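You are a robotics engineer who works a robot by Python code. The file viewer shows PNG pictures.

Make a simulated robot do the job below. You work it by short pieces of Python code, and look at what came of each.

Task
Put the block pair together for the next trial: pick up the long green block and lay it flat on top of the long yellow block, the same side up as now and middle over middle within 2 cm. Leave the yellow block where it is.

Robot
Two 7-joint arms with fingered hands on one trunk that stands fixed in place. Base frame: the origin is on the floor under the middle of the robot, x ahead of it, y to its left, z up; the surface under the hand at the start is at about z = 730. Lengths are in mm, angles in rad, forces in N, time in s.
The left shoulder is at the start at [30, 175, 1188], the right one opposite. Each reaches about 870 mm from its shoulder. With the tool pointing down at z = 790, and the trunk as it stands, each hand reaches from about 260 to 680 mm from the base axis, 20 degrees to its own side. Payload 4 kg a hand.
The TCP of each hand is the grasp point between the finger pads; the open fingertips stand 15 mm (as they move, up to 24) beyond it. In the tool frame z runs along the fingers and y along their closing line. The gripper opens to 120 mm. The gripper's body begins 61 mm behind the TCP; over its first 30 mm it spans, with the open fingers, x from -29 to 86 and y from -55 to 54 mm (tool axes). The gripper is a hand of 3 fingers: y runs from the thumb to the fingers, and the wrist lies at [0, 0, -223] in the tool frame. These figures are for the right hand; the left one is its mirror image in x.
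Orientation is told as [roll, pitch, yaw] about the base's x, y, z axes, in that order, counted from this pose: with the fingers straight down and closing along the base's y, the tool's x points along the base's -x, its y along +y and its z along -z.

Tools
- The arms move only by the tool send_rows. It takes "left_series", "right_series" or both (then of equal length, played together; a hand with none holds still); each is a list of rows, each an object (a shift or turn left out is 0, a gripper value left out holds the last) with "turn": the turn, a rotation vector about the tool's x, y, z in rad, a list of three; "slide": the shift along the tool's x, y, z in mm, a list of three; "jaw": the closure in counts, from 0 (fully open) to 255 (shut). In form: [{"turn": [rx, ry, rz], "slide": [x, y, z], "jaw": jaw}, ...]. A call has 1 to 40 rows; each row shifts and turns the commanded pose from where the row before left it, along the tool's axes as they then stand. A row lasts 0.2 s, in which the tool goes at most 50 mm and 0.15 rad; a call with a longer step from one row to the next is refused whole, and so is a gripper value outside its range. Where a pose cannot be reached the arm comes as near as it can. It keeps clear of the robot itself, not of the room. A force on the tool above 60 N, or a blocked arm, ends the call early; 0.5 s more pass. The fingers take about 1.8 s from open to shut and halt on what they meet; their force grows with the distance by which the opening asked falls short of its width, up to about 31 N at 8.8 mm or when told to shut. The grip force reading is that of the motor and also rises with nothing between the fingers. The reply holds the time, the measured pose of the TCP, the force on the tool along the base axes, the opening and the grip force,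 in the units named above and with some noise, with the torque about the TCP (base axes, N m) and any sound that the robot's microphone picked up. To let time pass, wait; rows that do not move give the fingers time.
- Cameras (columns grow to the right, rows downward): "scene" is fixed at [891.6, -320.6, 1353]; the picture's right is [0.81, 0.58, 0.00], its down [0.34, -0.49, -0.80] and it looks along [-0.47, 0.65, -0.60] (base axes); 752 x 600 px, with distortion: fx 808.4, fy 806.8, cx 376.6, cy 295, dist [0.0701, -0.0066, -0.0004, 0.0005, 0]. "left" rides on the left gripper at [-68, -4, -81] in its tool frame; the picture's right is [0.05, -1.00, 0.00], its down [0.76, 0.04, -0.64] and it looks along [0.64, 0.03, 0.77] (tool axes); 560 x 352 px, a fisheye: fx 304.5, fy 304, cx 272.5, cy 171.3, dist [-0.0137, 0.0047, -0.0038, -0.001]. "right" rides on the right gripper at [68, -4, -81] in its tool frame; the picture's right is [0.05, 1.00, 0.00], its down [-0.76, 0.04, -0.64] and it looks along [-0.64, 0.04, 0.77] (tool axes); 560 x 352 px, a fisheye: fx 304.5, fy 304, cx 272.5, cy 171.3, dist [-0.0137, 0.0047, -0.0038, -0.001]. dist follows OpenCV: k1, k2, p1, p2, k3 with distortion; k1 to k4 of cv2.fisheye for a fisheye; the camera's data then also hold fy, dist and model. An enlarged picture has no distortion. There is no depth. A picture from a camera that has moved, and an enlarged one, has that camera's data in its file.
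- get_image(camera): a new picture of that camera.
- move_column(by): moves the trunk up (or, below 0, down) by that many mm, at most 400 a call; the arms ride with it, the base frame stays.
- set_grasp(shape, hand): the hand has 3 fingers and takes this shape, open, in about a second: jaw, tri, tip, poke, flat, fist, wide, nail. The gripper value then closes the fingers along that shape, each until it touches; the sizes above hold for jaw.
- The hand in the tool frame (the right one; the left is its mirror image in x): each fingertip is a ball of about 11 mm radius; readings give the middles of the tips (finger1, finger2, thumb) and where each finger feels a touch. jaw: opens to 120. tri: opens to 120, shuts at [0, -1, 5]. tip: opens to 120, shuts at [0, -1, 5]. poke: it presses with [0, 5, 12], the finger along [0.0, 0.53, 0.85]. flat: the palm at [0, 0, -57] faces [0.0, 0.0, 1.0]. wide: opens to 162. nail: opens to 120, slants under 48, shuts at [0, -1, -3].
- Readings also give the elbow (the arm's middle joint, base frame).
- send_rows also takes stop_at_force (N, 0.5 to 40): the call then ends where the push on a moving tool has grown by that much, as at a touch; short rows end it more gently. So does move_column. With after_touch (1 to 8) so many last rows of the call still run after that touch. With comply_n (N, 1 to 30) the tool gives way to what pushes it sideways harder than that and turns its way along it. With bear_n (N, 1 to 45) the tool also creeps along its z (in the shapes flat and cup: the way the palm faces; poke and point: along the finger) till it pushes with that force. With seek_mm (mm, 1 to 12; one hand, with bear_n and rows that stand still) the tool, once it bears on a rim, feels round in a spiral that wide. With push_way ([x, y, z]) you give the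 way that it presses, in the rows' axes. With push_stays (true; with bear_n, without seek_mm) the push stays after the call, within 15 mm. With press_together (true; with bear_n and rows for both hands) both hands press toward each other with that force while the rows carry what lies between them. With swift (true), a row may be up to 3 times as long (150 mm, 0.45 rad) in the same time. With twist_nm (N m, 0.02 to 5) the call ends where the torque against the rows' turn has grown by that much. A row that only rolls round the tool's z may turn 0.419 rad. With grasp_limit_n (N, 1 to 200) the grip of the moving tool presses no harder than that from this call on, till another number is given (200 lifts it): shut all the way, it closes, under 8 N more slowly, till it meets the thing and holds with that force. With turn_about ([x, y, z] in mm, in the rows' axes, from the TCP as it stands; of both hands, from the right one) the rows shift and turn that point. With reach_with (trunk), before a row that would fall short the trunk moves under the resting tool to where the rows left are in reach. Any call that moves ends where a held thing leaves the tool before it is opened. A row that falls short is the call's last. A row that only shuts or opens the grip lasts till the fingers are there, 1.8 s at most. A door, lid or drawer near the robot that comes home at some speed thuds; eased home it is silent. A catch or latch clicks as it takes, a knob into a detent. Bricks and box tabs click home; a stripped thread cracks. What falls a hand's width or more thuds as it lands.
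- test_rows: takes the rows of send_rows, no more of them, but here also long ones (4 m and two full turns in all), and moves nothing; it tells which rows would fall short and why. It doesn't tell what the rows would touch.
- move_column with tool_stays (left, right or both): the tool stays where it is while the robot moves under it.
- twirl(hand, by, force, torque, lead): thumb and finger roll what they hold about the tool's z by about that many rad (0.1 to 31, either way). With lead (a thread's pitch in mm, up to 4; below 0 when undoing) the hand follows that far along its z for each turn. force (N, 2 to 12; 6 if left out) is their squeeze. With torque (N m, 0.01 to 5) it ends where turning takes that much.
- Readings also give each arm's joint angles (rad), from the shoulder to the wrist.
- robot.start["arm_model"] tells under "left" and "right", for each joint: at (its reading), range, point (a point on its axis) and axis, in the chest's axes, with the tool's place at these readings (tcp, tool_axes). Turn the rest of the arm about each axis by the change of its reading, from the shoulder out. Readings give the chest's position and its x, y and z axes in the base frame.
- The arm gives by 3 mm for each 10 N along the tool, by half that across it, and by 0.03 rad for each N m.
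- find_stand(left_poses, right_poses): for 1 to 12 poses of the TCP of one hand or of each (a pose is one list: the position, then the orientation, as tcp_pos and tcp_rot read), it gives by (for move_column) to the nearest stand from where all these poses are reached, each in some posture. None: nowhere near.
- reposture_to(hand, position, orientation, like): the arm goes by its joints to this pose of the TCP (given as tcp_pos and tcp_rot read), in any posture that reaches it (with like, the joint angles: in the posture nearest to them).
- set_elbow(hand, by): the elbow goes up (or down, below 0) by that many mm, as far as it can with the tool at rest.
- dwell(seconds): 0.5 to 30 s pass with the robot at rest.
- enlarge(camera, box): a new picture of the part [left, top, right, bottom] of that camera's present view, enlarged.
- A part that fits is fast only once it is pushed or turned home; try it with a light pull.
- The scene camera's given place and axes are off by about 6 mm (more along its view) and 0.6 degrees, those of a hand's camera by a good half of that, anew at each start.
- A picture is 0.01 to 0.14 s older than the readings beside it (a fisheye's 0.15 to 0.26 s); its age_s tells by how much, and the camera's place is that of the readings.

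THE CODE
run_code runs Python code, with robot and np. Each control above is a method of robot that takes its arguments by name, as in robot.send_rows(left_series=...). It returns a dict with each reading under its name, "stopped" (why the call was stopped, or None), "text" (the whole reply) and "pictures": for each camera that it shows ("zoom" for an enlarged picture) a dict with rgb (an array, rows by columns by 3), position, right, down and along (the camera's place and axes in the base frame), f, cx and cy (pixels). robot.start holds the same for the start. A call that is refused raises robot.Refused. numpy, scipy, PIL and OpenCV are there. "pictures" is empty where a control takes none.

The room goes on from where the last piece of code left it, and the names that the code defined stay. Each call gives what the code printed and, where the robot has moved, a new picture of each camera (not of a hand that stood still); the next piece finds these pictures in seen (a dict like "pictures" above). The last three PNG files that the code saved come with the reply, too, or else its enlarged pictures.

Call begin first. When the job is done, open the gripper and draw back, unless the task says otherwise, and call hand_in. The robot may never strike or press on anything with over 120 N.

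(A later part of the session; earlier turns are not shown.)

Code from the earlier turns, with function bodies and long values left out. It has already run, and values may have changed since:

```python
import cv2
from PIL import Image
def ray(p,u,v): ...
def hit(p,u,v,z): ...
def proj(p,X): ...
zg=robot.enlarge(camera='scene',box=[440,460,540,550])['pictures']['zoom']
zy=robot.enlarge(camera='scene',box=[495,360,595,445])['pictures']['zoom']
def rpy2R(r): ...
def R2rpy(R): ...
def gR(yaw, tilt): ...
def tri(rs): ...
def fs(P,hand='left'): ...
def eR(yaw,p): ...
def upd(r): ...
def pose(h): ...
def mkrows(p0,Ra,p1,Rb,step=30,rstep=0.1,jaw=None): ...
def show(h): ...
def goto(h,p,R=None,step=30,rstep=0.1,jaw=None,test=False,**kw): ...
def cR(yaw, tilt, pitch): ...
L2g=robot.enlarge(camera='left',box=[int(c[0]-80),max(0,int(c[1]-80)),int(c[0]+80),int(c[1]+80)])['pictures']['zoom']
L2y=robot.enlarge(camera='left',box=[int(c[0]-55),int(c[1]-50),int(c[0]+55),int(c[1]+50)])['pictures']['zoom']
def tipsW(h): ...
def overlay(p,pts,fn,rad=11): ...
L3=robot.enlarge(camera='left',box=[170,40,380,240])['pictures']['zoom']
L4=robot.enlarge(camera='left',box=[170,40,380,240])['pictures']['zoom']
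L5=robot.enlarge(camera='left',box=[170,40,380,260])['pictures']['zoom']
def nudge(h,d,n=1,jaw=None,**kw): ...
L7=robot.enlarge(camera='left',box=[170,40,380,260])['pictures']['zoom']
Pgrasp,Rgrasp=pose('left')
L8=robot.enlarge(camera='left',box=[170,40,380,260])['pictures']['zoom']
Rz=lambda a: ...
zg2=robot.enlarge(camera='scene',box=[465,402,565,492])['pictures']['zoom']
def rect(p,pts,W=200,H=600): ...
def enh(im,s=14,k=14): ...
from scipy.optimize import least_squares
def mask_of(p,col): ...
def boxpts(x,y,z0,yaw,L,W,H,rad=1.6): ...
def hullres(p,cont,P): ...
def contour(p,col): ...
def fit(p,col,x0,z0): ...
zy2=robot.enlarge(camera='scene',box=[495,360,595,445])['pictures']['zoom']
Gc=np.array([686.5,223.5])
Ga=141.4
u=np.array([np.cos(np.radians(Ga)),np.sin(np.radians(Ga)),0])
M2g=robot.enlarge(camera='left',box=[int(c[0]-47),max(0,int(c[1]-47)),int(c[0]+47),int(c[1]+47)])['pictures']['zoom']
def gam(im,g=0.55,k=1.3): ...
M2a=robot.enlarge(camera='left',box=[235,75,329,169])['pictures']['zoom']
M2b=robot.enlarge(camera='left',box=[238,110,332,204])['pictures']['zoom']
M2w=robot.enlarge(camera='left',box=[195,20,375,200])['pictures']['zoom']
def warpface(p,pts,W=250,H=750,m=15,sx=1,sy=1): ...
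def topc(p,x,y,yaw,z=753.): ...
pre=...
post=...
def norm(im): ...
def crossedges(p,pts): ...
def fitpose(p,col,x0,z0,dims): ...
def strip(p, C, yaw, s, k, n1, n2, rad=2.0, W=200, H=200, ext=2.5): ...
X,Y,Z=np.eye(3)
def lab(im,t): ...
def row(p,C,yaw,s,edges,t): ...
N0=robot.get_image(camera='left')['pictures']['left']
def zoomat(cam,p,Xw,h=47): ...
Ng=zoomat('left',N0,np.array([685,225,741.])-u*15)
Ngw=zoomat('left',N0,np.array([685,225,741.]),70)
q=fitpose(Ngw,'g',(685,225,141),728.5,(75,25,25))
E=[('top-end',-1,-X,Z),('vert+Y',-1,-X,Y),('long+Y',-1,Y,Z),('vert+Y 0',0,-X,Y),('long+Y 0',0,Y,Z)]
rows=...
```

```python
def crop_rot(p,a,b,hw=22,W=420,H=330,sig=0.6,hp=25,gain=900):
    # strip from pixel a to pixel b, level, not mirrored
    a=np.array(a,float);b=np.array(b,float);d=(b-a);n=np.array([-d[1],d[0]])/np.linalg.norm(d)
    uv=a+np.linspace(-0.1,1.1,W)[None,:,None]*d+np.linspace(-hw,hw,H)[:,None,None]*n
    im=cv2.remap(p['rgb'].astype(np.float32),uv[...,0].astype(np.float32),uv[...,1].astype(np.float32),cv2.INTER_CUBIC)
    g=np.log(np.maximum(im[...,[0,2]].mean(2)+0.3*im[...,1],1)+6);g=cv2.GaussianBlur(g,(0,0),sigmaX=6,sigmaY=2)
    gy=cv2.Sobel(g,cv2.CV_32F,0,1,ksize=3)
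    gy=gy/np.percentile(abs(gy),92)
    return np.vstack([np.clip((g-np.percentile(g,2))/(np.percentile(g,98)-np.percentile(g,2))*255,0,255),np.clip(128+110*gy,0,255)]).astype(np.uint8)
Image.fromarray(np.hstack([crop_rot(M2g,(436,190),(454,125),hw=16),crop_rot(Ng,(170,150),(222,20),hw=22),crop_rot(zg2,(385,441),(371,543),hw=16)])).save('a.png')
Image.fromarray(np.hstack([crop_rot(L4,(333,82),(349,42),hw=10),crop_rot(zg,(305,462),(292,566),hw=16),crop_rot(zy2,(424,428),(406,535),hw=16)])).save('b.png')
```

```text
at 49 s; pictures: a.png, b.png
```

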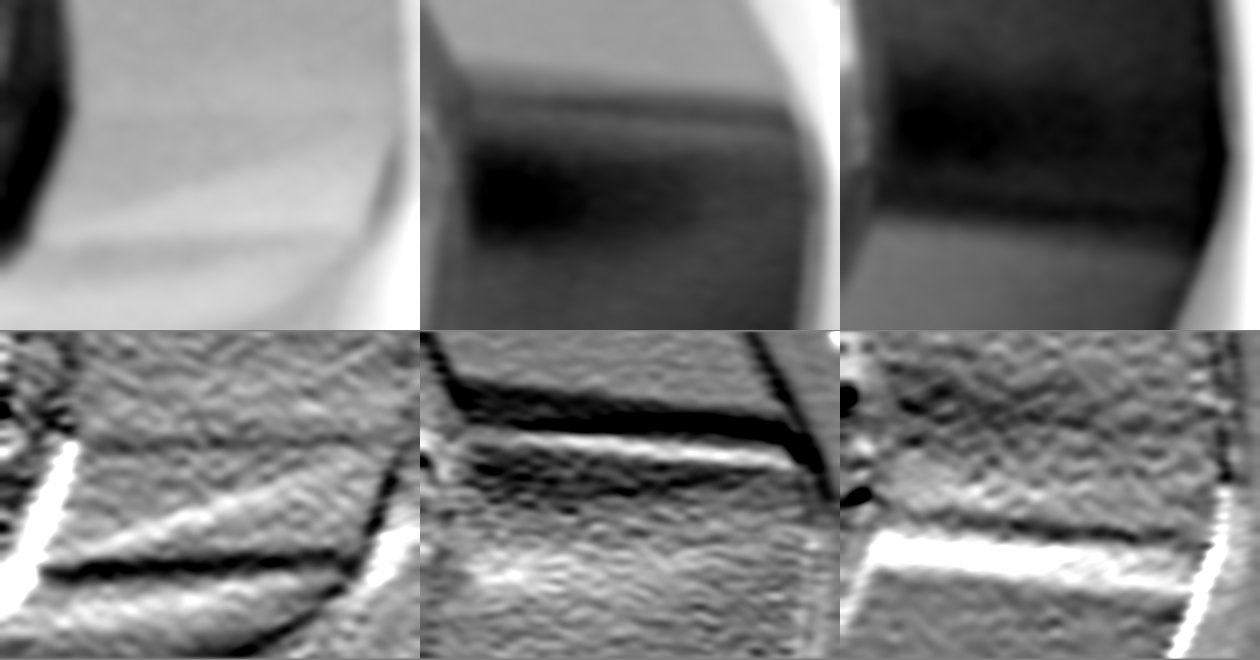

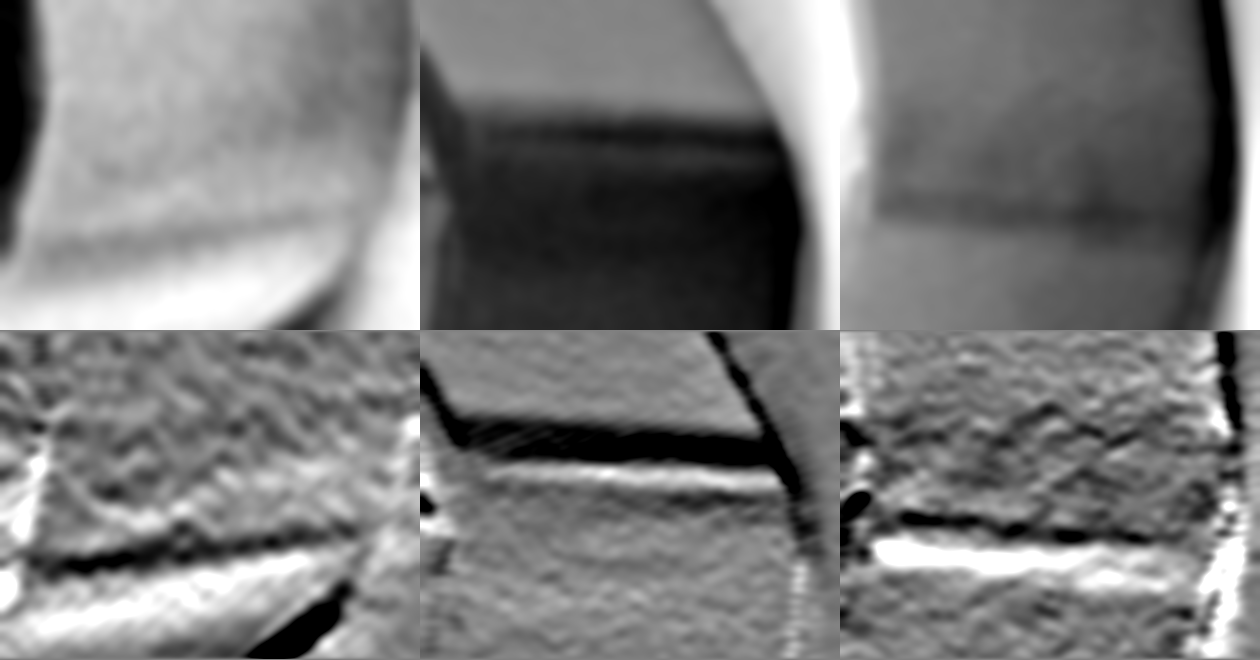

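```python
from scipy.ndimage import gaussian_filter
def faces(p,pts):
    Hm=cv2.getPerspectiveTransform(np.float32(pts),np.float32([[0,0],[200,0],[200,600],[0,600]]))
    w=cv2.warpPerspective(p['rgb'].astype(np.float32),Hm,(200,600),flags=cv2.INTER_CUBIC)
    return [w[200*k+30:200*k+172,26:172] for k in range(3)]
def band(f,s1,s2):
    g=np.log(f[...,1]+2)
    yy,xx=np.mgrid[-1:1:g.shape[0]*1j,-1:1:g.shape[1]*1j]
    A=np.stack([xx**i*yy**j for i in range(5) for j in range(5-i)],-1).reshape(-1,15)
    g=g-(A@np.linalg.lstsq(A,g.ravel(),rcond=None)[0]).reshape(g.shape)
    return (gaussian_filter(g,s1)-gaussian_filter(g,s2))[6:-6,6:-6]
allp=dict(pre);allp['L7']=(L7,[(147,62),(346,61),(338,492),(206,483)]);allp['L8']=(L8,[(147,62),(346,61),(338,492),(206,483)])
allp['zg2']=post['zg2'];allp['M2w']=(M2w,topc(M2w,*Gc,Ga));allp['Ngw']=(Ngw,topc(Ngw,*q));allp['M2g']=post['M2g'];allp['Ng']=(Ng,topc(Ng,*q))
names=list(allp);print(names)
for s1,s2 in [(1.2,4),(4,14)]:
    B={n:[band(f,s1,s2) for f in faces(*allp[n])] for n in names}
    print(s1,s2,{n:round(float(B[n][0].std()*100),2) for n in names})
    print(np.corrcoef([B[n][0].ravel() for n in names]))
Image.fromarray(np.clip(128+np.hstack([np.vstack([np.pad(b,2) for b in B[n]]) for n in names])*12000,0,255).astype(np.uint8)).save('a.png')
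d=np.abs(L7['rgb'].astype(float)-L8['rgb']).mean(2)
Image.fromarray(np.clip(d*12,0,255).astype(np.uint8)).save('b.png')
```

```text
['L2g', 'L3', 'L4', 'L5', 'zg', 'L7', 'L8', 'zg2', 'M2w', 'Ngw', 'M2g', 'Ng']
code27:8: RuntimeWarning: invalid value encountered in log
  g=np.log(f[...,1]+2)
1.2 4 {'L2g': 0.86, 'L3': 0.99, 'L4': 0.96, 'L5': 1.0, 'zg': 0.32, 'L7': 0.94, 'L8': 0.96, 'zg2': 0.42, 'M2w': 0.53, 'Ngw': 0.59, 'M2g': 0.35, 'Ng': 0.44}
[[ 1.    0.01  0.01 -0.02  0.02 -0.01 -0.01  0.01 -0.03 -0.01 -0.01 -0.01]
 [ 0.01  1.    0.01  0.03 -0.09  0.03  0.02  0.03  0.01  0.01  0.03  0.01]
 [ 0.01  0.01  1.    0.03 -0.03  0.01  0.01  0.01 -0.03  0.    0.01  0.02]
 [-0.02  0.03  0.03  1.    0.02  0.05  0.03 -0.    0.01 -0.01 -0.01 -0.04]
 [ 0.02 -0.09 -0.03  0.02  1.    0.04  0.   -0.01 -0.03 -0.04 -0.01  0.05]
 [-0.01  0.03  0.01  0.05  0.04  1.    0.05  0.   -0.02  0.02 -0.04 -0.01]
 [-0.01  0.02  0.01  0.03  0.    0.05  1.    0.    0.01  0.    0.05  0.02]
 [ 0.01  0.03  0.01 -0.   -0.01  0.    0.    1.   -0.02  0.   -0.04  0.01]
 [-0.03  0.01 -0.03  0.01 -0.03 -0.02  0.01 -0.02  1.   -0.02  0.13  0.01]
 [-0.01  0.01  0.   -0.01 -0.04  0.02  0.    0.   -0.02  1.    0.01 -0.02]
 [-0.01  0.03  0.01 -0.01 -0.01 -0.04  0.05 -0.04  0.13  0.01  1.   -0.02]
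 [-0.01  0.01  0.02 -0.04  0.05 -0.01  0.02  0.01  0.01 -0.02 -0.02  1.  ]]
4 14 {'L2g': 1.33, 'L3': 0.63, 'L4': 0.87, 'L5': 0.8, 'zg': 0.18, 'L7': 0.73, 'L8': 0.76, 'zg2': 0.28, 'M2w': 0.3, 'Ngw': 0.32, 'M2g': 0.25, 'Ng': 0.29}
[[ 1.    0.25  0.04 -0.01  0.11 -0.01  0.04 -0.01 -0.22  0.21 -0.25  0.1 ]
 [ 0.25  1.    0.29  0.19  0.14  0.2   0.25 -0.1  -0.06  0.11 -0.    0.07]
 [ 0.04  0.29  1.    0.71  0.29  0.56  0.56  0.03 -0.   -0.07  0.04 -0.13]
 [-0.01  0.19  0.71  1.    0.2   0.54  0.56  0.07 -0.03 -0.08  0.06 -0.14]
 [ 0.11  0.14  0.29  0.2   1.    0.1   0.2   0.12 -0.02 -0.08  0.03  0.03]
 [-0.01  0.2   0.56  0.54  0.1   1.    0.71  0.12  0.12  0.02  0.19 -0.05]
 [ 0.04  0.25  0.56  0.56  0.2   0.71  1.   -0.02  0.12  0.03  0.22 -0.09]
 [-0.01 -0.1   0.03  0.07  0.12  0.12 -0.02  1.   -0.05  0.05 -0.11  0.07]
 [-0.22 -0.06 -0.   -0.03 -0.02  0.12  0.12 -0.05  1.    0.02  0.67  0.06]
 [ 0.21  0.11 -0.07 -0.08 -0.08  0.02  0.03  0.05  0.02  1.   -0.02  0.54]
 [-0.25 -0.    0.04  0.06  0.03  0.19  0.22 -0.11  0.67 -0.02  1.   -0.01]
 [ 0.1   0.07 -0.13 -0.14  0.03 -0.05 -0.09  0.07  0.06  0.54 -0.01  1.  ]]
code27:20: RuntimeWarning: invalid value encountered in cast
  Image.fromarray(np.clip(128+np.hstack([np.vstack([np.pad(b,2) for b in B[n]]) for n in names])*12000,0,255).astype(np.uint8)).save('a.png')
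at 49 s; pictures: a.png, b.png
```

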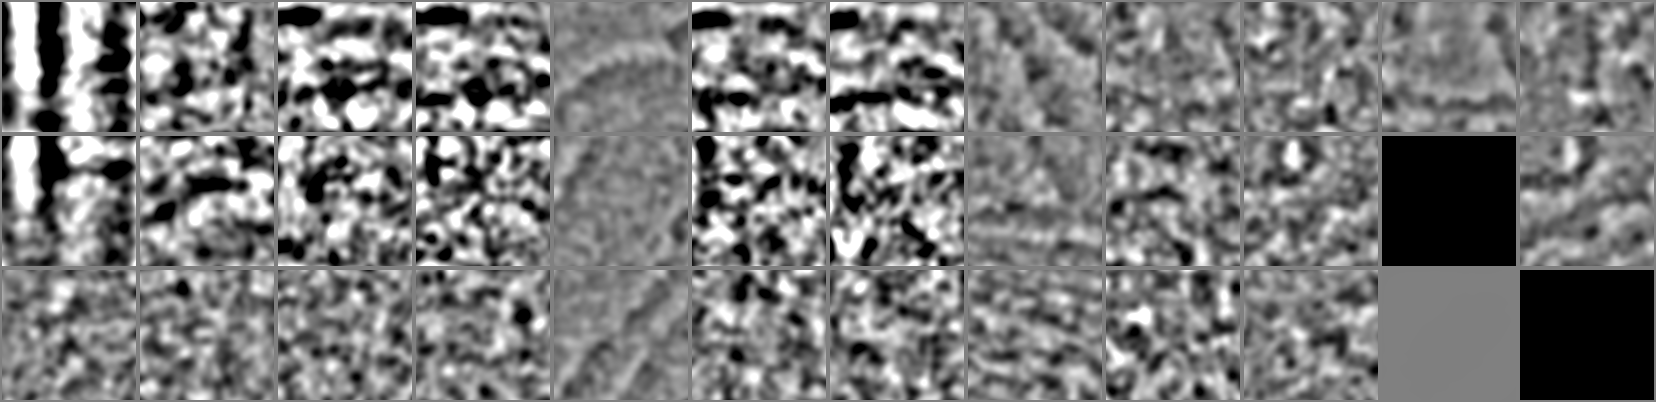

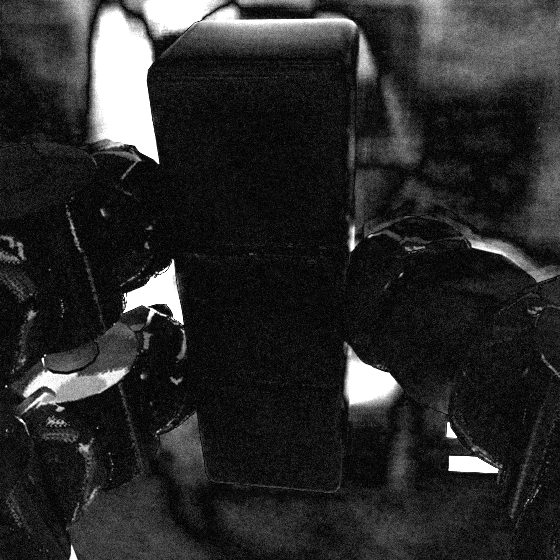

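```python
Yc=np.array([685.8,300.6]);Ya=144.1
Gc=np.array([687.1,223.0]);Ga=141.2
Pv=np.array([688.8,220.7,790.0]);Rvv=rpy2R([0.166,-0.057,-0.682])
pY=Rz(Ya-Ga)@(Pv-[*Gc,0])+[*Yc,0];RY=Rz(Ya-Ga)@Rvv
r=goto('left',[680,220,805],cR(-55,10,-3.5),step=15,rstep=0.08)
r=goto('left',pY+[0,0,8],RY,step=15,rstep=0.08)
r=goto('left',pY,RY,step=4,stop_at_force=3)
r=upd(robot.dwell(seconds=0.6))
Y0=robot.get_image(camera='left')['pictures']['left']
Yg=robot.enlarge(camera='left',box=[234,15,328,109])['pictures']['zoom']
def blue(p):
    b=p['rgb'][...,2].astype(np.float32);b=cv2.GaussianBlur(b,(0,0),0.7)
    return cv2.resize(np.clip(255*(b/110)**0.6,0,255).astype(np.uint8),None,fx=2,fy=2,interpolation=cv2.INTER_CUBIC)
Image.fromarray(blue(Yg)).save('a.png');Image.fromarray(blue(M2g)).save('b.png')
```

```text
t 50.9 stopped None
   left tcp_pos [679.3, 221.7, 804.3]
   left tcp_rot [0.178, -0.067, -0.972]
   left contact_force [0.6, -0.6, -0.4]
   left ft_torque [0.01, 0.04, -0.02]
   left finger_gap 63.1
   left grip_force 0.1
   left fingertips [[-15.1, 41.9, 5.9], [15.4, 42.3, 5.2], [0.3, -43.8, 2.9]]
   left joint angles [0.0, 1.082, -0.086, 0.871, -0.367, 1.012, 0.709]
   left elbow [338.8, 222.7, 1106.2]
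   chest [0.5, 0.2, 989.0]
t 52.6 stopped None
   left tcp_pos [688.2, 297.0, 798.5]
   left tcp_rot [0.165, -0.056, -0.634]
   left contact_force [-0.1, -0.5, 0.0]
   left ft_torque [0.0, -0.02, 0.01]
   left finger_gap 63.1
   left grip_force 0.1
   left fingertips [[-15.1, 41.9, 5.9], [15.4, 42.3, 5.2], [0.3, -43.8, 2.9]]
   left joint angles [0.094, 1.204, -0.147, 0.567, -0.307, 1.178, 0.874]
   left elbow [352.4, 236.1, 1057.9]
   chest [0.6, -0.1, 989.0]
t 54.2 stopped None
   left tcp_pos [688.0, 298.6, 791.1]
   left tcp_rot [0.167, -0.056, -0.634]
   left contact_force [0.6, -0.3, 0.6]
   left ft_torque [-0.03, -0.02, 0.03]
   left finger_gap 63.1
   left grip_force 0.1
   left fingertips [[-15.1, 41.9, 5.9], [15.4, 42.3, 5.2], [0.3, -43.8, 2.9]]
   left joint angles [0.099, 1.21, -0.148, 0.578, -0.309, 1.159, 0.874]
   left elbow [350.5, 237.8, 1053.4]
   chest [0.4, -0.0, 989.0]
at 55 s; pictures: scene, left, a.png, b.png
```

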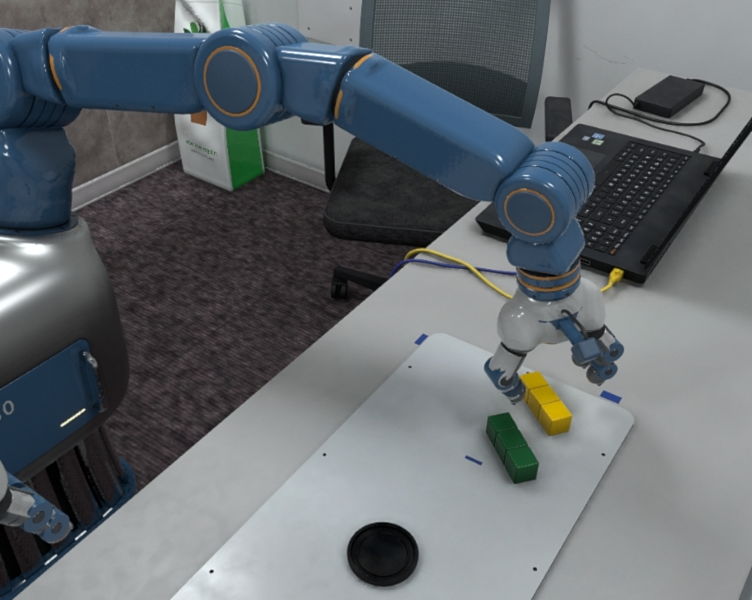

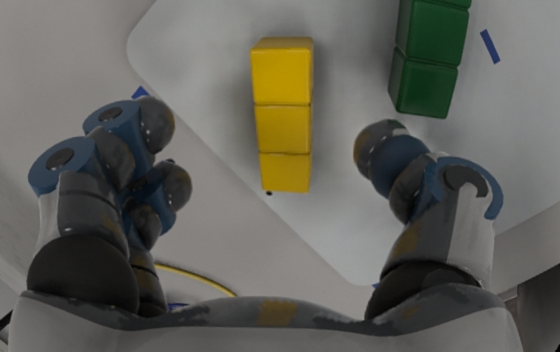

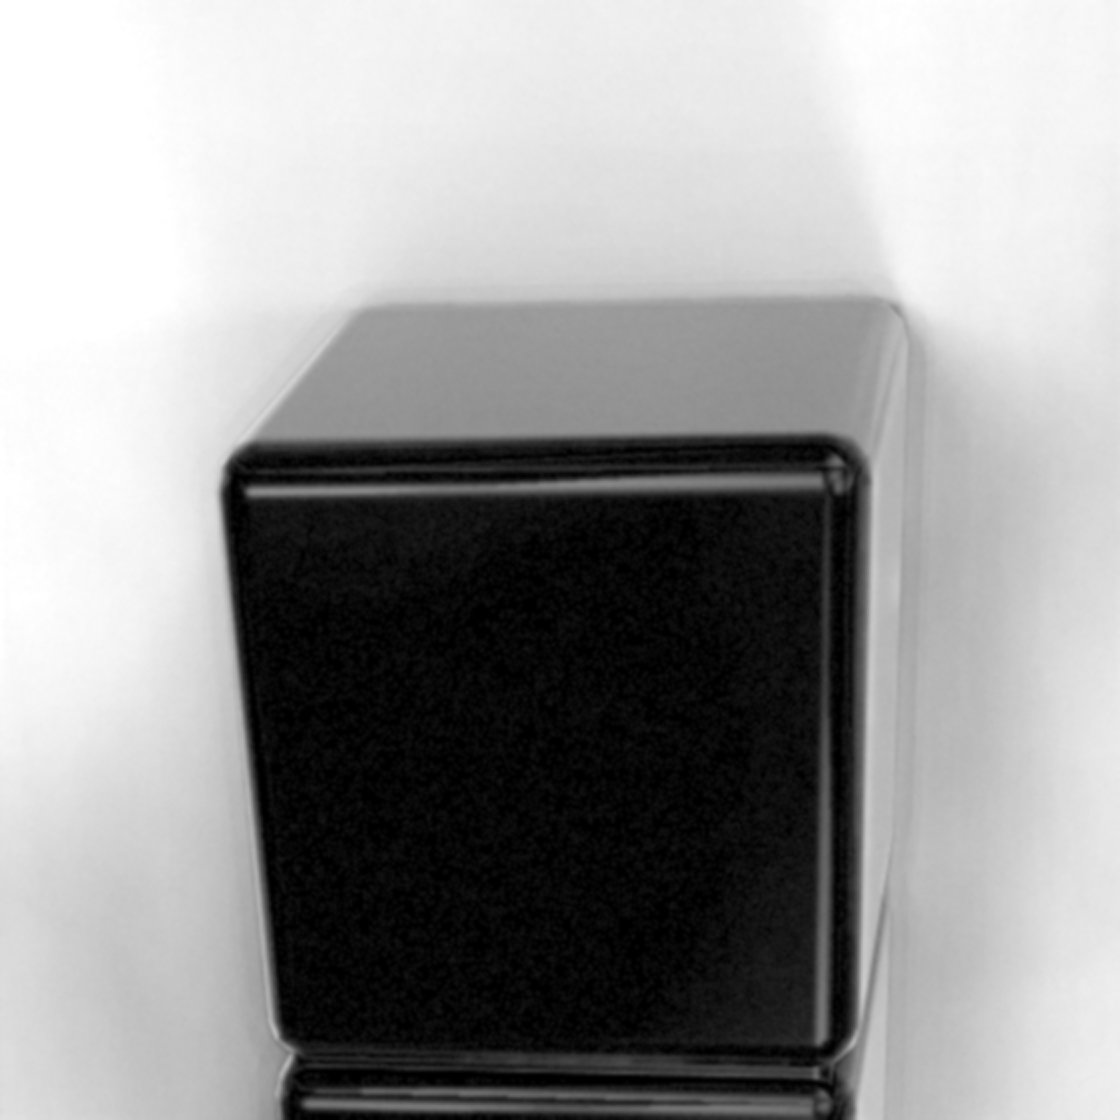

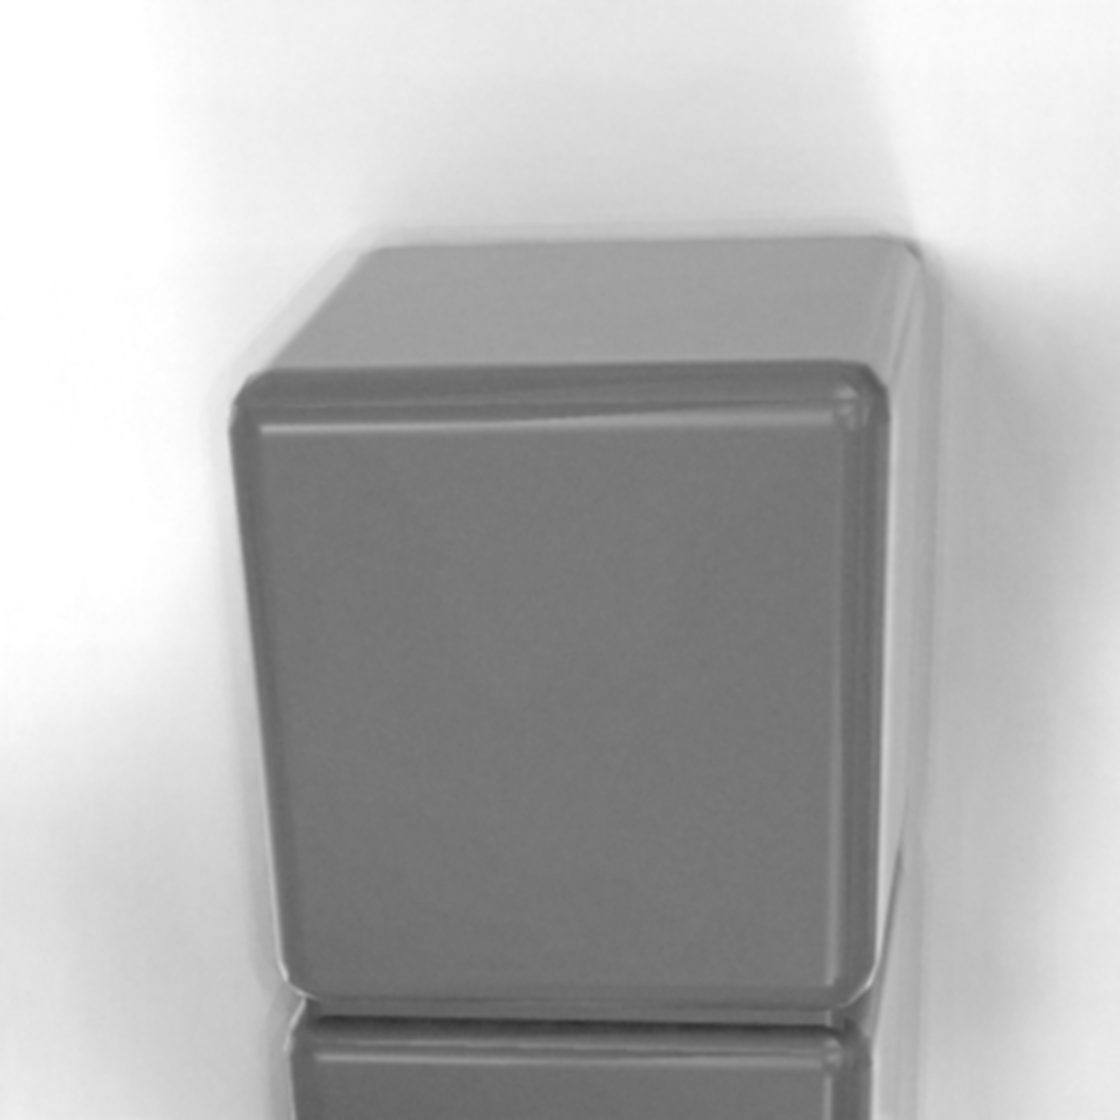

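```python
def avgz(cam,box,n=6):
    ps=[robot.enlarge(camera=cam,box=box)['pictures']['zoom'] for i in range(n)]
    p=dict(ps[0]);p['rgb']=np.mean([a['rgb'].astype(np.float32) for a in ps],0);return p
Yga=avgz('left',[234,15,328,109])
def corner(p,c,h=26,ch=(0,1,2),out=520,sig=0.5):
    g=p['rgb'].astype(np.float32)[...,list(ch)].mean(2)
    g=cv2.GaussianBlur(g,(0,0),sig)[c[1]-h:c[1]+h,c[0]-h:c[0]+h]
    g=np.log(g+8);g=cv2.resize(g,(out,out),interpolation=cv2.INTER_CUBIC)
    lo,hi=np.percentile(g,1),np.percentile(g,60);hi=lo+(hi-lo)*2.2
    return np.clip((g-lo)/(hi-lo)*255,0,255).astype(np.uint8)
Image.fromarray(np.vstack([np.hstack([corner(Yga,(416,238),ch=(2,)),corner(M2g,(423,207),ch=(0,2))]),np.hstack([corner(Yga,(416,238),ch=(0,1)),corner(M2g,(423,207),ch=(1,))])])).save('a.png')
Image.fromarray(np.vstack([np.hstack([corner(Ng,(167,155)),corner(Ng,(340,312))]),np.hstack([corner(zg,(305,455)),corner(zg2,(387,437))])])).save('b.png')
```

```text
at 55 s; pictures: a.png, b.png
```

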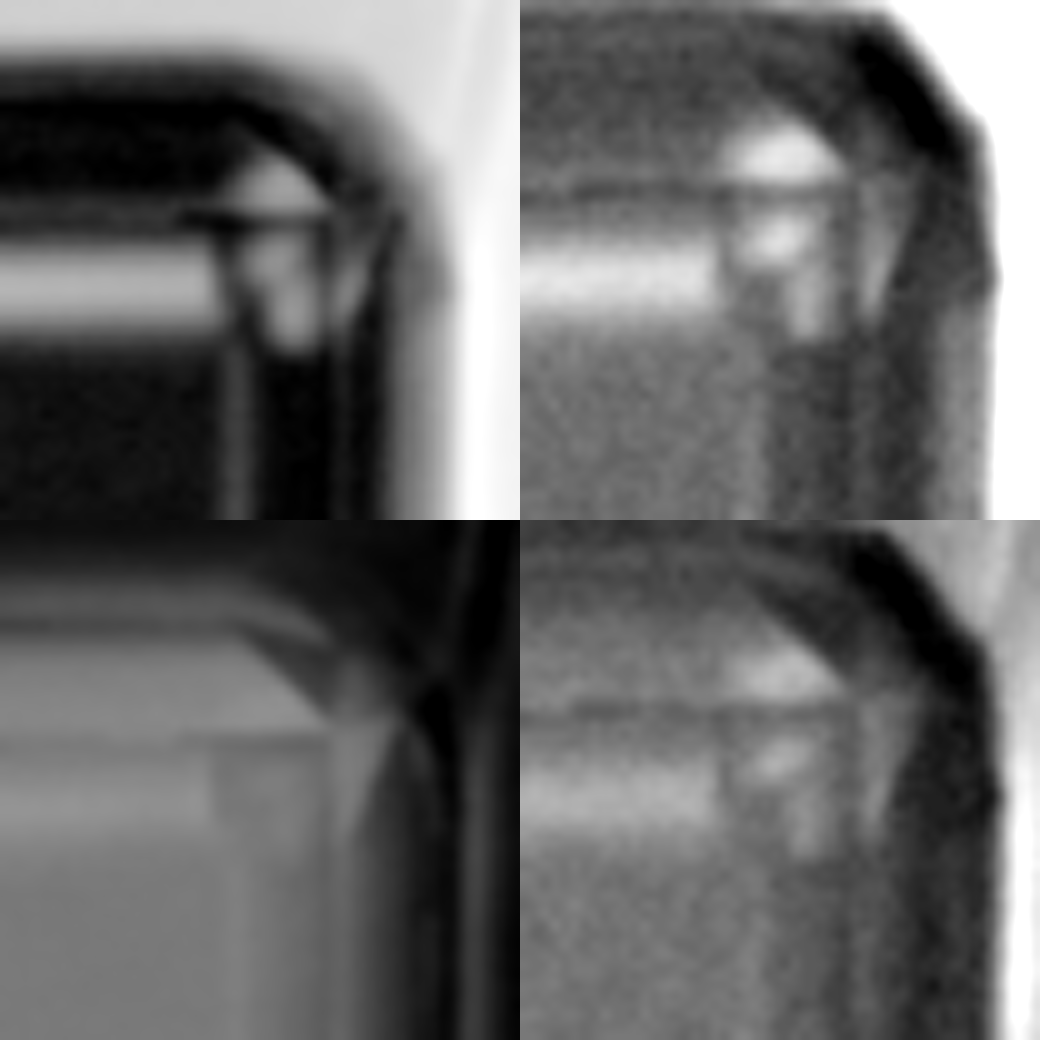

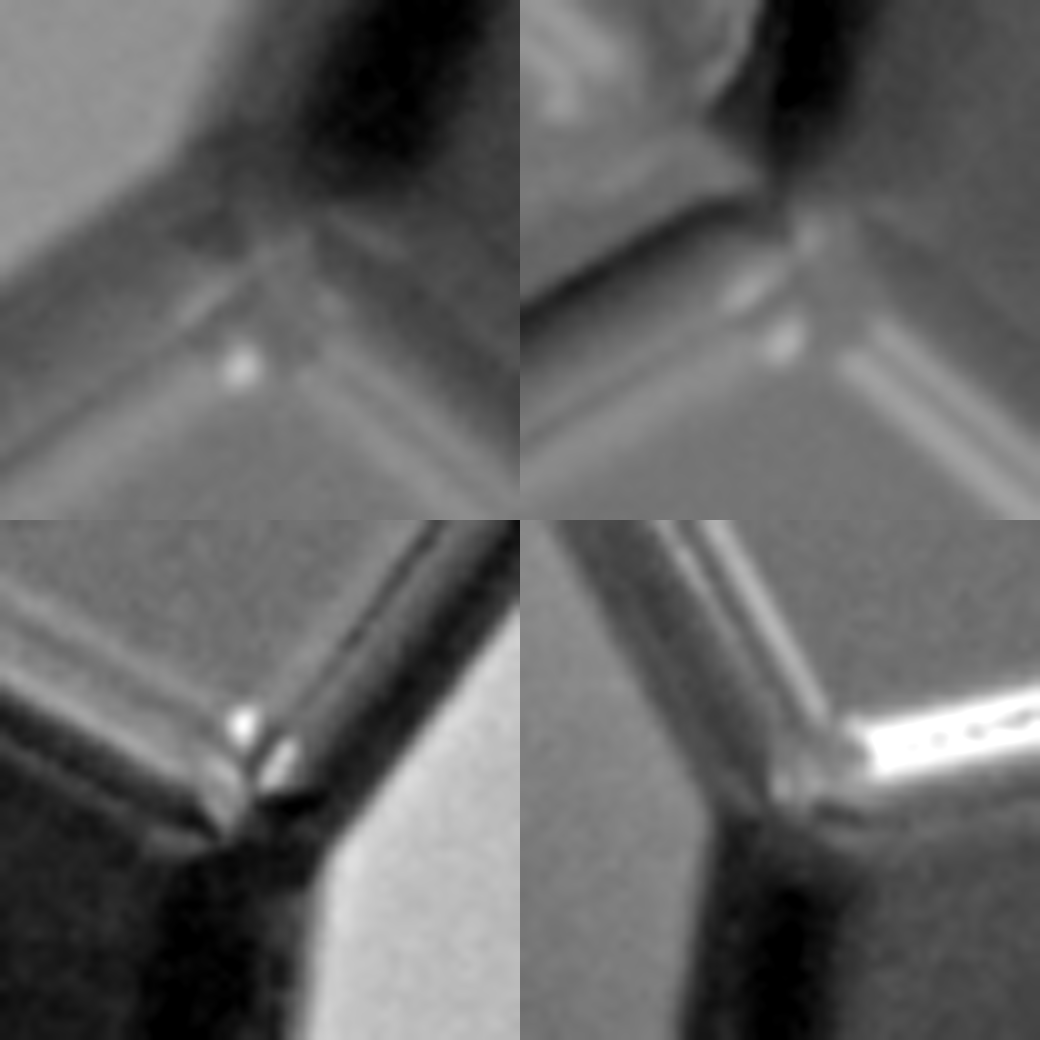

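```python
np.set_printoptions(precision=1,suppress=True)
Yf=avgz('left',[0,20,280,300],1)
def toolhit(p,u_,v_,x):
    P,R=pose('left');o,d=ray(p,u_,v_);o=R.T@(o-P);d=R.T@d;return o+d*(x-o[0])/d[0]
print('gap63 disc1',toolhit(Y0,113,113,-26),'disc2',toolhit(Y0,60,160,-27),'pad',toolhit(Y0,153,122,-15))
# earlier picture with gap 32 (same camera mount)
print('gap32 disc1',toolhit(Y0,150,107,-26),toolhit(Y0,120,115,-26),'disc2',toolhit(Y0,90,148,-27),toolhit(Y0,55,168,-27))
for rr,pp in [(3,-8),(3,-9),(3,-10),(4,-7),(4,-8),(5,-6),(5,-7),(6,-5),(6,-6)]:
    p0,Ra=pose('left')
    t=robot.test_rows(left_series=mkrows(p0,Ra,[685.5,304,784],cR(-35.9,rr,pp),500,3))['text'].split('\n')[0]
    print(rr,pp,t[:110])
```

```text
gap63 disc1 [-26.   51.5   1. ] disc2 [-27.   57.4 -25.1] pad [-15.   43.   11.6]
gap32 disc1 [-26.   37.6   2. ] [-26.   47.6  -1.1] disc2 [-27.   48.5 -20.6] [-27.   57.  -28.6]
3 -8 every row is in reach
3 -9 every row is in reach
3 -10 every row is in reach
4 -7 every row is in reach
4 -8 every row is in reach
5 -6 every row is in reach
5 -7 every row is in reach
6 -5 every row is in reach
6 -6 every row is in reach
at 55 s; pictures: scene, 165_zoom.png
```

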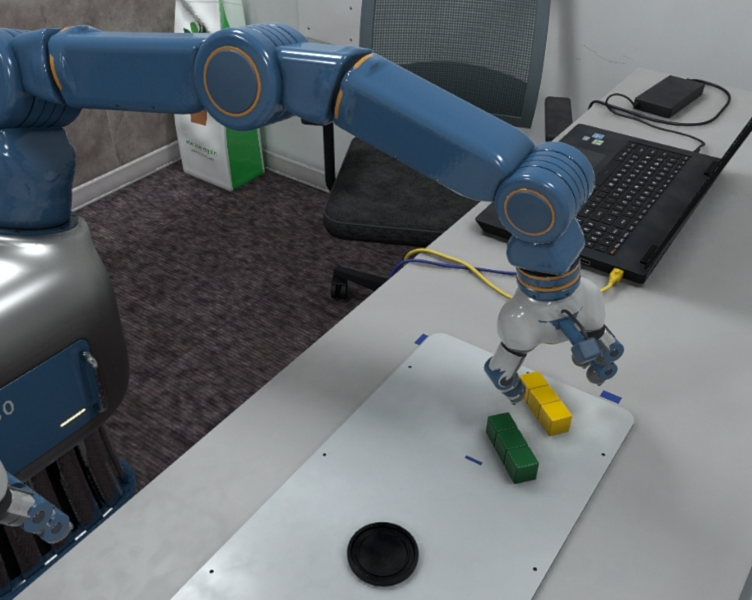

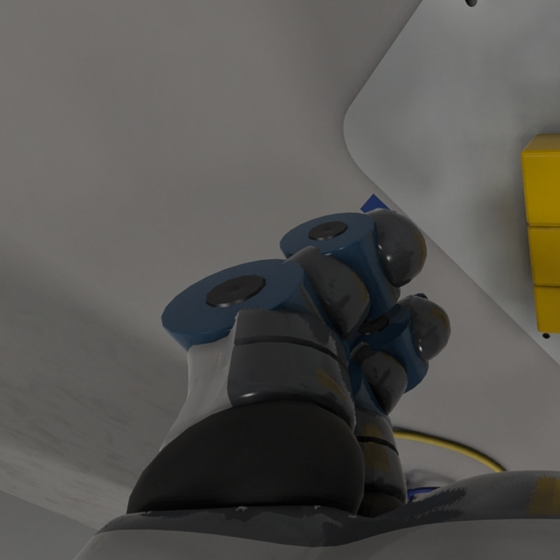

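```python
def chk(r):
    if r['stopped']: raise RuntimeError(r['stopped'])
    return r
Rg2=cR(141.3-180,4.5,-7.5)
chk(goto('left',[686,298,800],None,step=8))
chk(goto('left',[684.5,222.5,800],Rg2,step=12,rstep=0.05,jaw=184))
chk(goto('left',[684.5,222.5,782],Rg2,step=4,stop_at_force=2))
upd(robot.dwell(seconds=0.6));show('left');print(tipsW('left'))
K1=robot.enlarge(camera='left',box=[100,30,380,260])['pictures']['zoom']
zs=robot.enlarge(camera='scene',box=[460,370,600,495])['pictures']['zoom']
```

```text
t 55.5 stopped None
   left tcp_pos [685.2, 297.4, 799.8]
   left tcp_rot [0.166, -0.057, -0.626]
   left contact_force [-0.3, -0.3, 0.9]
   left ft_torque [0.04, -0.03, 0.02]
   left finger_gap 63.1
   left grip_force 0.0
   left fingertips [[-15.1, 41.9, 5.9], [15.4, 42.3, 5.2], [0.3, -43.8, 2.9]]
   left joint angles [0.091, 1.185, -0.152, 0.599, -0.307, 1.164, 0.887]
   left elbow [349.1, 240.8, 1062.9]
   chest [0.5, -0.0, 989.0]
t 57.4 stopped None
   left tcp_pos [684.9, 223.0, 799.5]
   left tcp_rot [0.082, -0.126, -0.685]
   left contact_force [0.5, 0.6, 1.0]
   left ft_torque [-0.01, 0.02, 0.04]
   left finger_gap 33.7
   left grip_force 0.1
   left fingertips [[-14.9, 26.5, 5.1], [14.8, 27.0, 4.7], [0.4, -27.5, 3.0]]
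   left joint angles [0.028, 1.15, -0.096, 0.721, -0.26, 1.108, 0.901]
   left elbow [350.2, 221.2, 1081.7]
   chest [0.6, -0.0, 989.0]
t 58.7 stopped None
   left tcp_pos [684.6, 221.4, 781.5]
   left tcp_rot [0.082, -0.126, -0.685]
   left contact_force [-0.1, 0.3, -0.8]
   left ft_torque [0.03, 0.01, -0.02]
   left finger_gap 32.9
   left grip_force 0.0
   left fingertips [[-14.9, 26.5, 5.1], [14.8, 27.0, 4.7], [0.0, -28.8, 2.5]]
   left joint angles [0.035, 1.171, -0.098, 0.737, -0.26, 1.072, 0.904]
   left elbow [349.4, 222.3, 1074.1]
   chest [0.7, -0.0, 988.9]
t 59.3 stopped None
   left tcp_pos [684.4, 221.3, 781.7]
   left tcp_rot [0.082, -0.126, -0.685]
   left contact_force [-0.1, -0.4, 0.0]
   left ft_torque [0.03, 0.01, -0.03]
   left finger_gap 32.9
   left grip_force 0.0
   left fingertips [[-14.9, 26.5, 5.1], [14.8, 27.0, 4.7], [0.0, -28.8, 2.5]]
   left joint angles [0.035, 1.169, -0.098, 0.737, -0.26, 1.072, 0.904]
   left elbow [349.4, 222.3, 1074.1]
   chest [0.6, -0.0, 989.0]
[[713.1 232.5 780.7]
 [690.5 251.5 777.4]
 [666.8 198.8 776.9]]
at 59 s; pictures: scene, left, 180_zoom.png, 181_zoom.png
```

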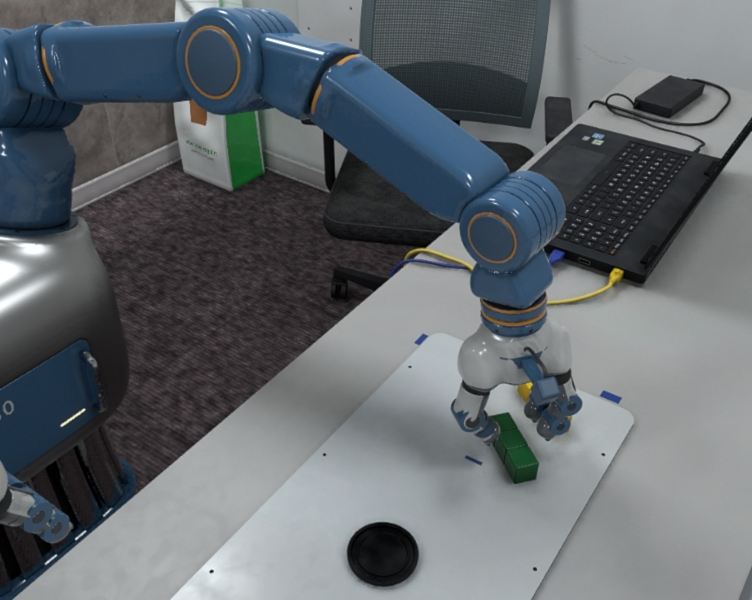

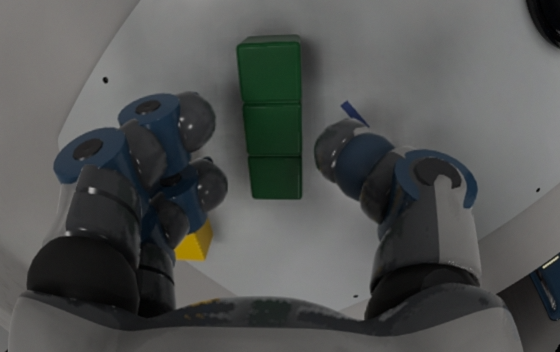

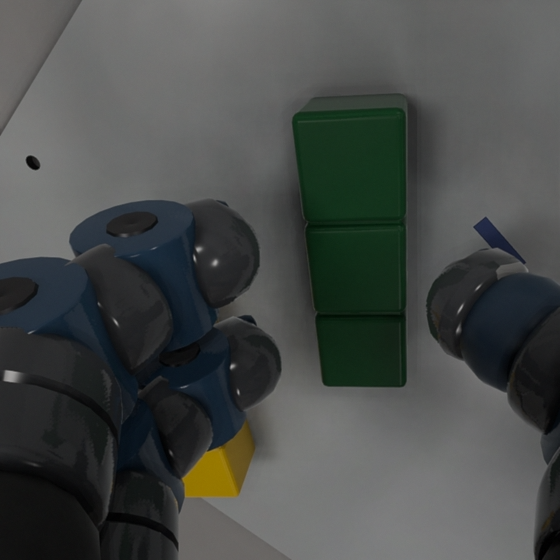

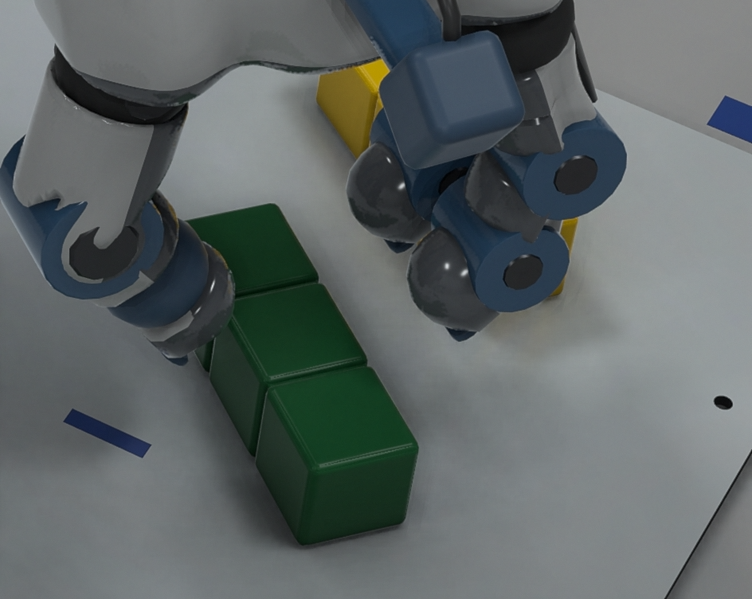

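```python
ET=np.array([0,-2.3,-5.5])  # hand-camera mount offset found from the touches
def cal(p,R=None):
    if R is None:R=pose('left')[1]
    p=dict(p);p['position']=np.array(p['position'])+R@ET;return p
def toppose(p,pts,z):
    G=np.array([hit(p,*q,z) for q in pts]);ax=G[2]+G[3]-G[0]-G[1]
    return G.mean(0),np.degrees(np.arctan2(ax[1],ax[0])),np.linalg.norm(ax)/2,np.linalg.norm(G[1]-G[0]),np.linalg.norm(G[3]-G[2])
print(toppose(cal(K1),[(291,111),(408,107),(407,387),(323,387)],758))
print('first grasp',toppose(cal(L7,Rgrasp),[(147,62),(346,61),(338,492),(206,483)],758),Pgrasp)
print('yellow',toppose(cal(Y0,RY),[(250,51),(313,50),(309,193),(263,191)],758))
print(pose('left')[0])
```

```text
(array([684.2, 221.7, 758. ]), np.float64(141.33682238377867), np.float64(76.13423855022651), np.float64(25.486106658167355), np.float64(25.08419671142128))
first grasp (array([700.3, 141.6, 758. ]), np.float64(88.98288392837323), np.float64(76.35831727168483), np.float64(24.65182668480496), np.float64(25.037950639418174)) [701.2 143.  756. ]
yellow (array([681.9, 300.5, 758. ]), np.float64(143.7401873843085), np.float64(74.49660254084796), np.float64(25.65334457751173), np.float64(24.51416975305289))
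[684.4 221.3 781.7]
at 59 s; pictures: none, as the robot has not moved
```

```python
r=nudge('left',[0,0.5,-21],n=14,stop_at_force=1.5)
print(tipsW('left'))
K2=robot.enlarge(camera='left',box=[100,30,380,290])['pictures']['zoom']
zs=robot.enlarge(camera='scene',box=[460,370,600,495])['pictures']['zoom']
```

```text
t 62.6 stopped None
   left tcp_pos [684.8, 223.6, 760.0]
   left tcp_rot [0.082, -0.126, -0.685]
   left contact_force [-0.1, -0.5, -0.4]
   left ft_torque [0.01, 0.02, -0.01]
   left finger_gap 32.9
   left grip_force 0.0
   left fingertips [[-14.9, 26.5, 5.1], [14.8, 27.0, 4.7], [0.0, -28.8, 2.5]]
   left joint angles [0.047, 1.203, -0.101, 0.738, -0.258, 1.037, 0.902]
   left elbow [351.2, 222.5, 1062.7]
   chest [0.6, -0.0, 988.9]
   touch None
[[713.5 234.8 759. ]
 [690.9 253.8 755.7]
 [667.2 201.1 755.2]]
at 63 s; pictures: scene, left, 184_zoom.png, 185_zoom.png
```

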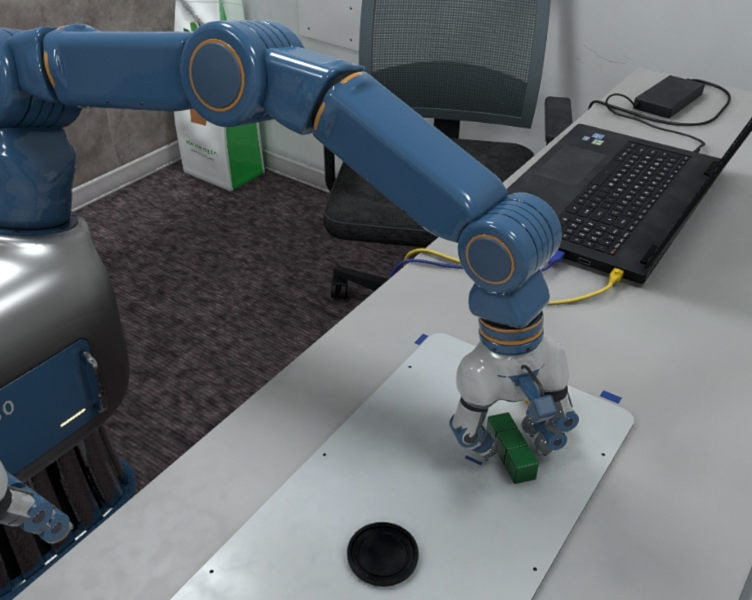

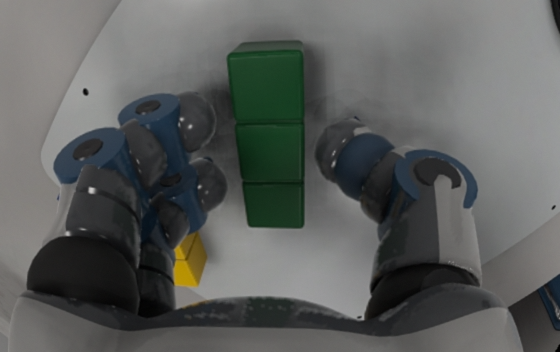

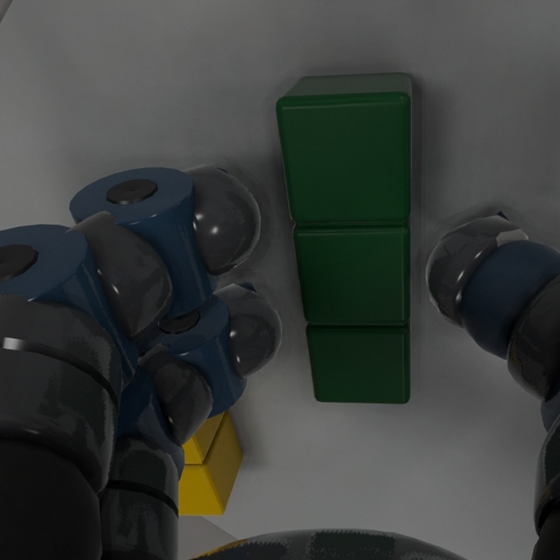

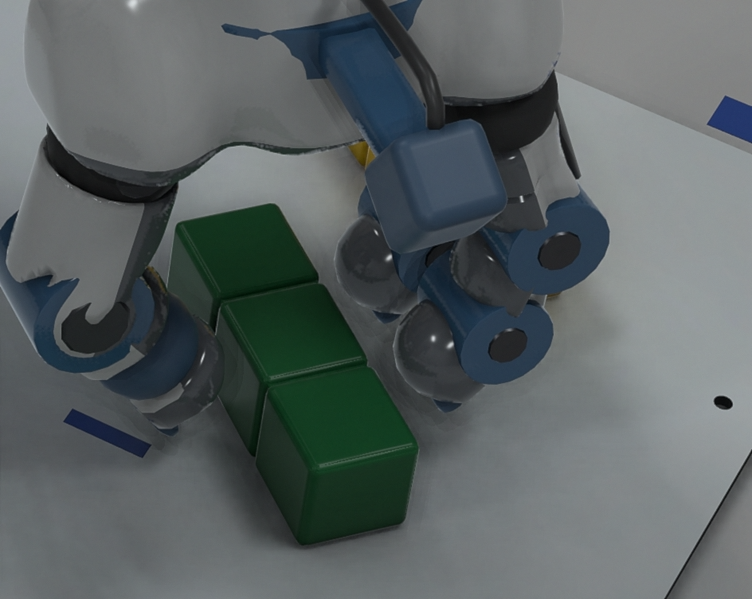

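```python
r=nudge('left',[-0.9,-1.3,0],n=1)
r=nudge('left',[0,0,-11],n=14,stop_at_force=1.5)
print(tipsW('left'))
K3=robot.enlarge(camera='left',box=[100,30,380,290])['pictures']['zoom']
zs=robot.enlarge(camera='scene',box=[460,370,600,495])['pictures']['zoom']
```

```text
t 63.2 stopped None
   left tcp_pos [683.0, 221.1, 761.8]
   left tcp_rot [0.082, -0.126, -0.685]
   left contact_force [-0.3, 0.1, 0.6]
   left ft_torque [0.0, 0.02, -0.02]
   left finger_gap 32.9
   left grip_force 0.1
   left fingertips [[-14.9, 26.5, 5.1], [14.8, 27.0, 4.7], [0.0, -28.8, 2.5]]
   left joint angles [0.044, 1.197, -0.101, 0.749, -0.26, 1.031, 0.906]
   left elbow [351.0, 221.9, 1064.2]
   chest [0.6, -0.0, 989.0]
   touch None
t 65.8 stopped stopped in row 11 (left hand): the force on the tool changed by as much as was asked; the commanded pose now lies on the row's line, as far along as the tool got
   left tcp_pos [685.4, 221.2, 754.4]
   left tcp_rot [0.082, -0.126, -0.685]
   left contact_force [-1.1, -0.1, 1.6]
   left ft_torque [0.0, 0.01, -0.02]
   left finger_gap 32.9
   left grip_force 0.1
   left fingertips [[-14.9, 26.5, 5.1], [14.8, 27.0, 4.7], [0.0, -28.8, 2.5]]
   left joint angles [0.047, 1.21, -0.103, 0.745, -0.258, 1.021, 0.906]
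   left elbow [353.5, 223.0, 1061.2]
   chest [0.5, -0.0, 989.0]
   touch [None, None, [7.5, -28.7, 18.4]]
[[714.1 232.4 753.4]
 [691.5 251.4 750.1]
 [667.8 198.7 749.6]]
at 66 s; pictures: scene, left, 189_zoom.png, 190_zoom.png
```

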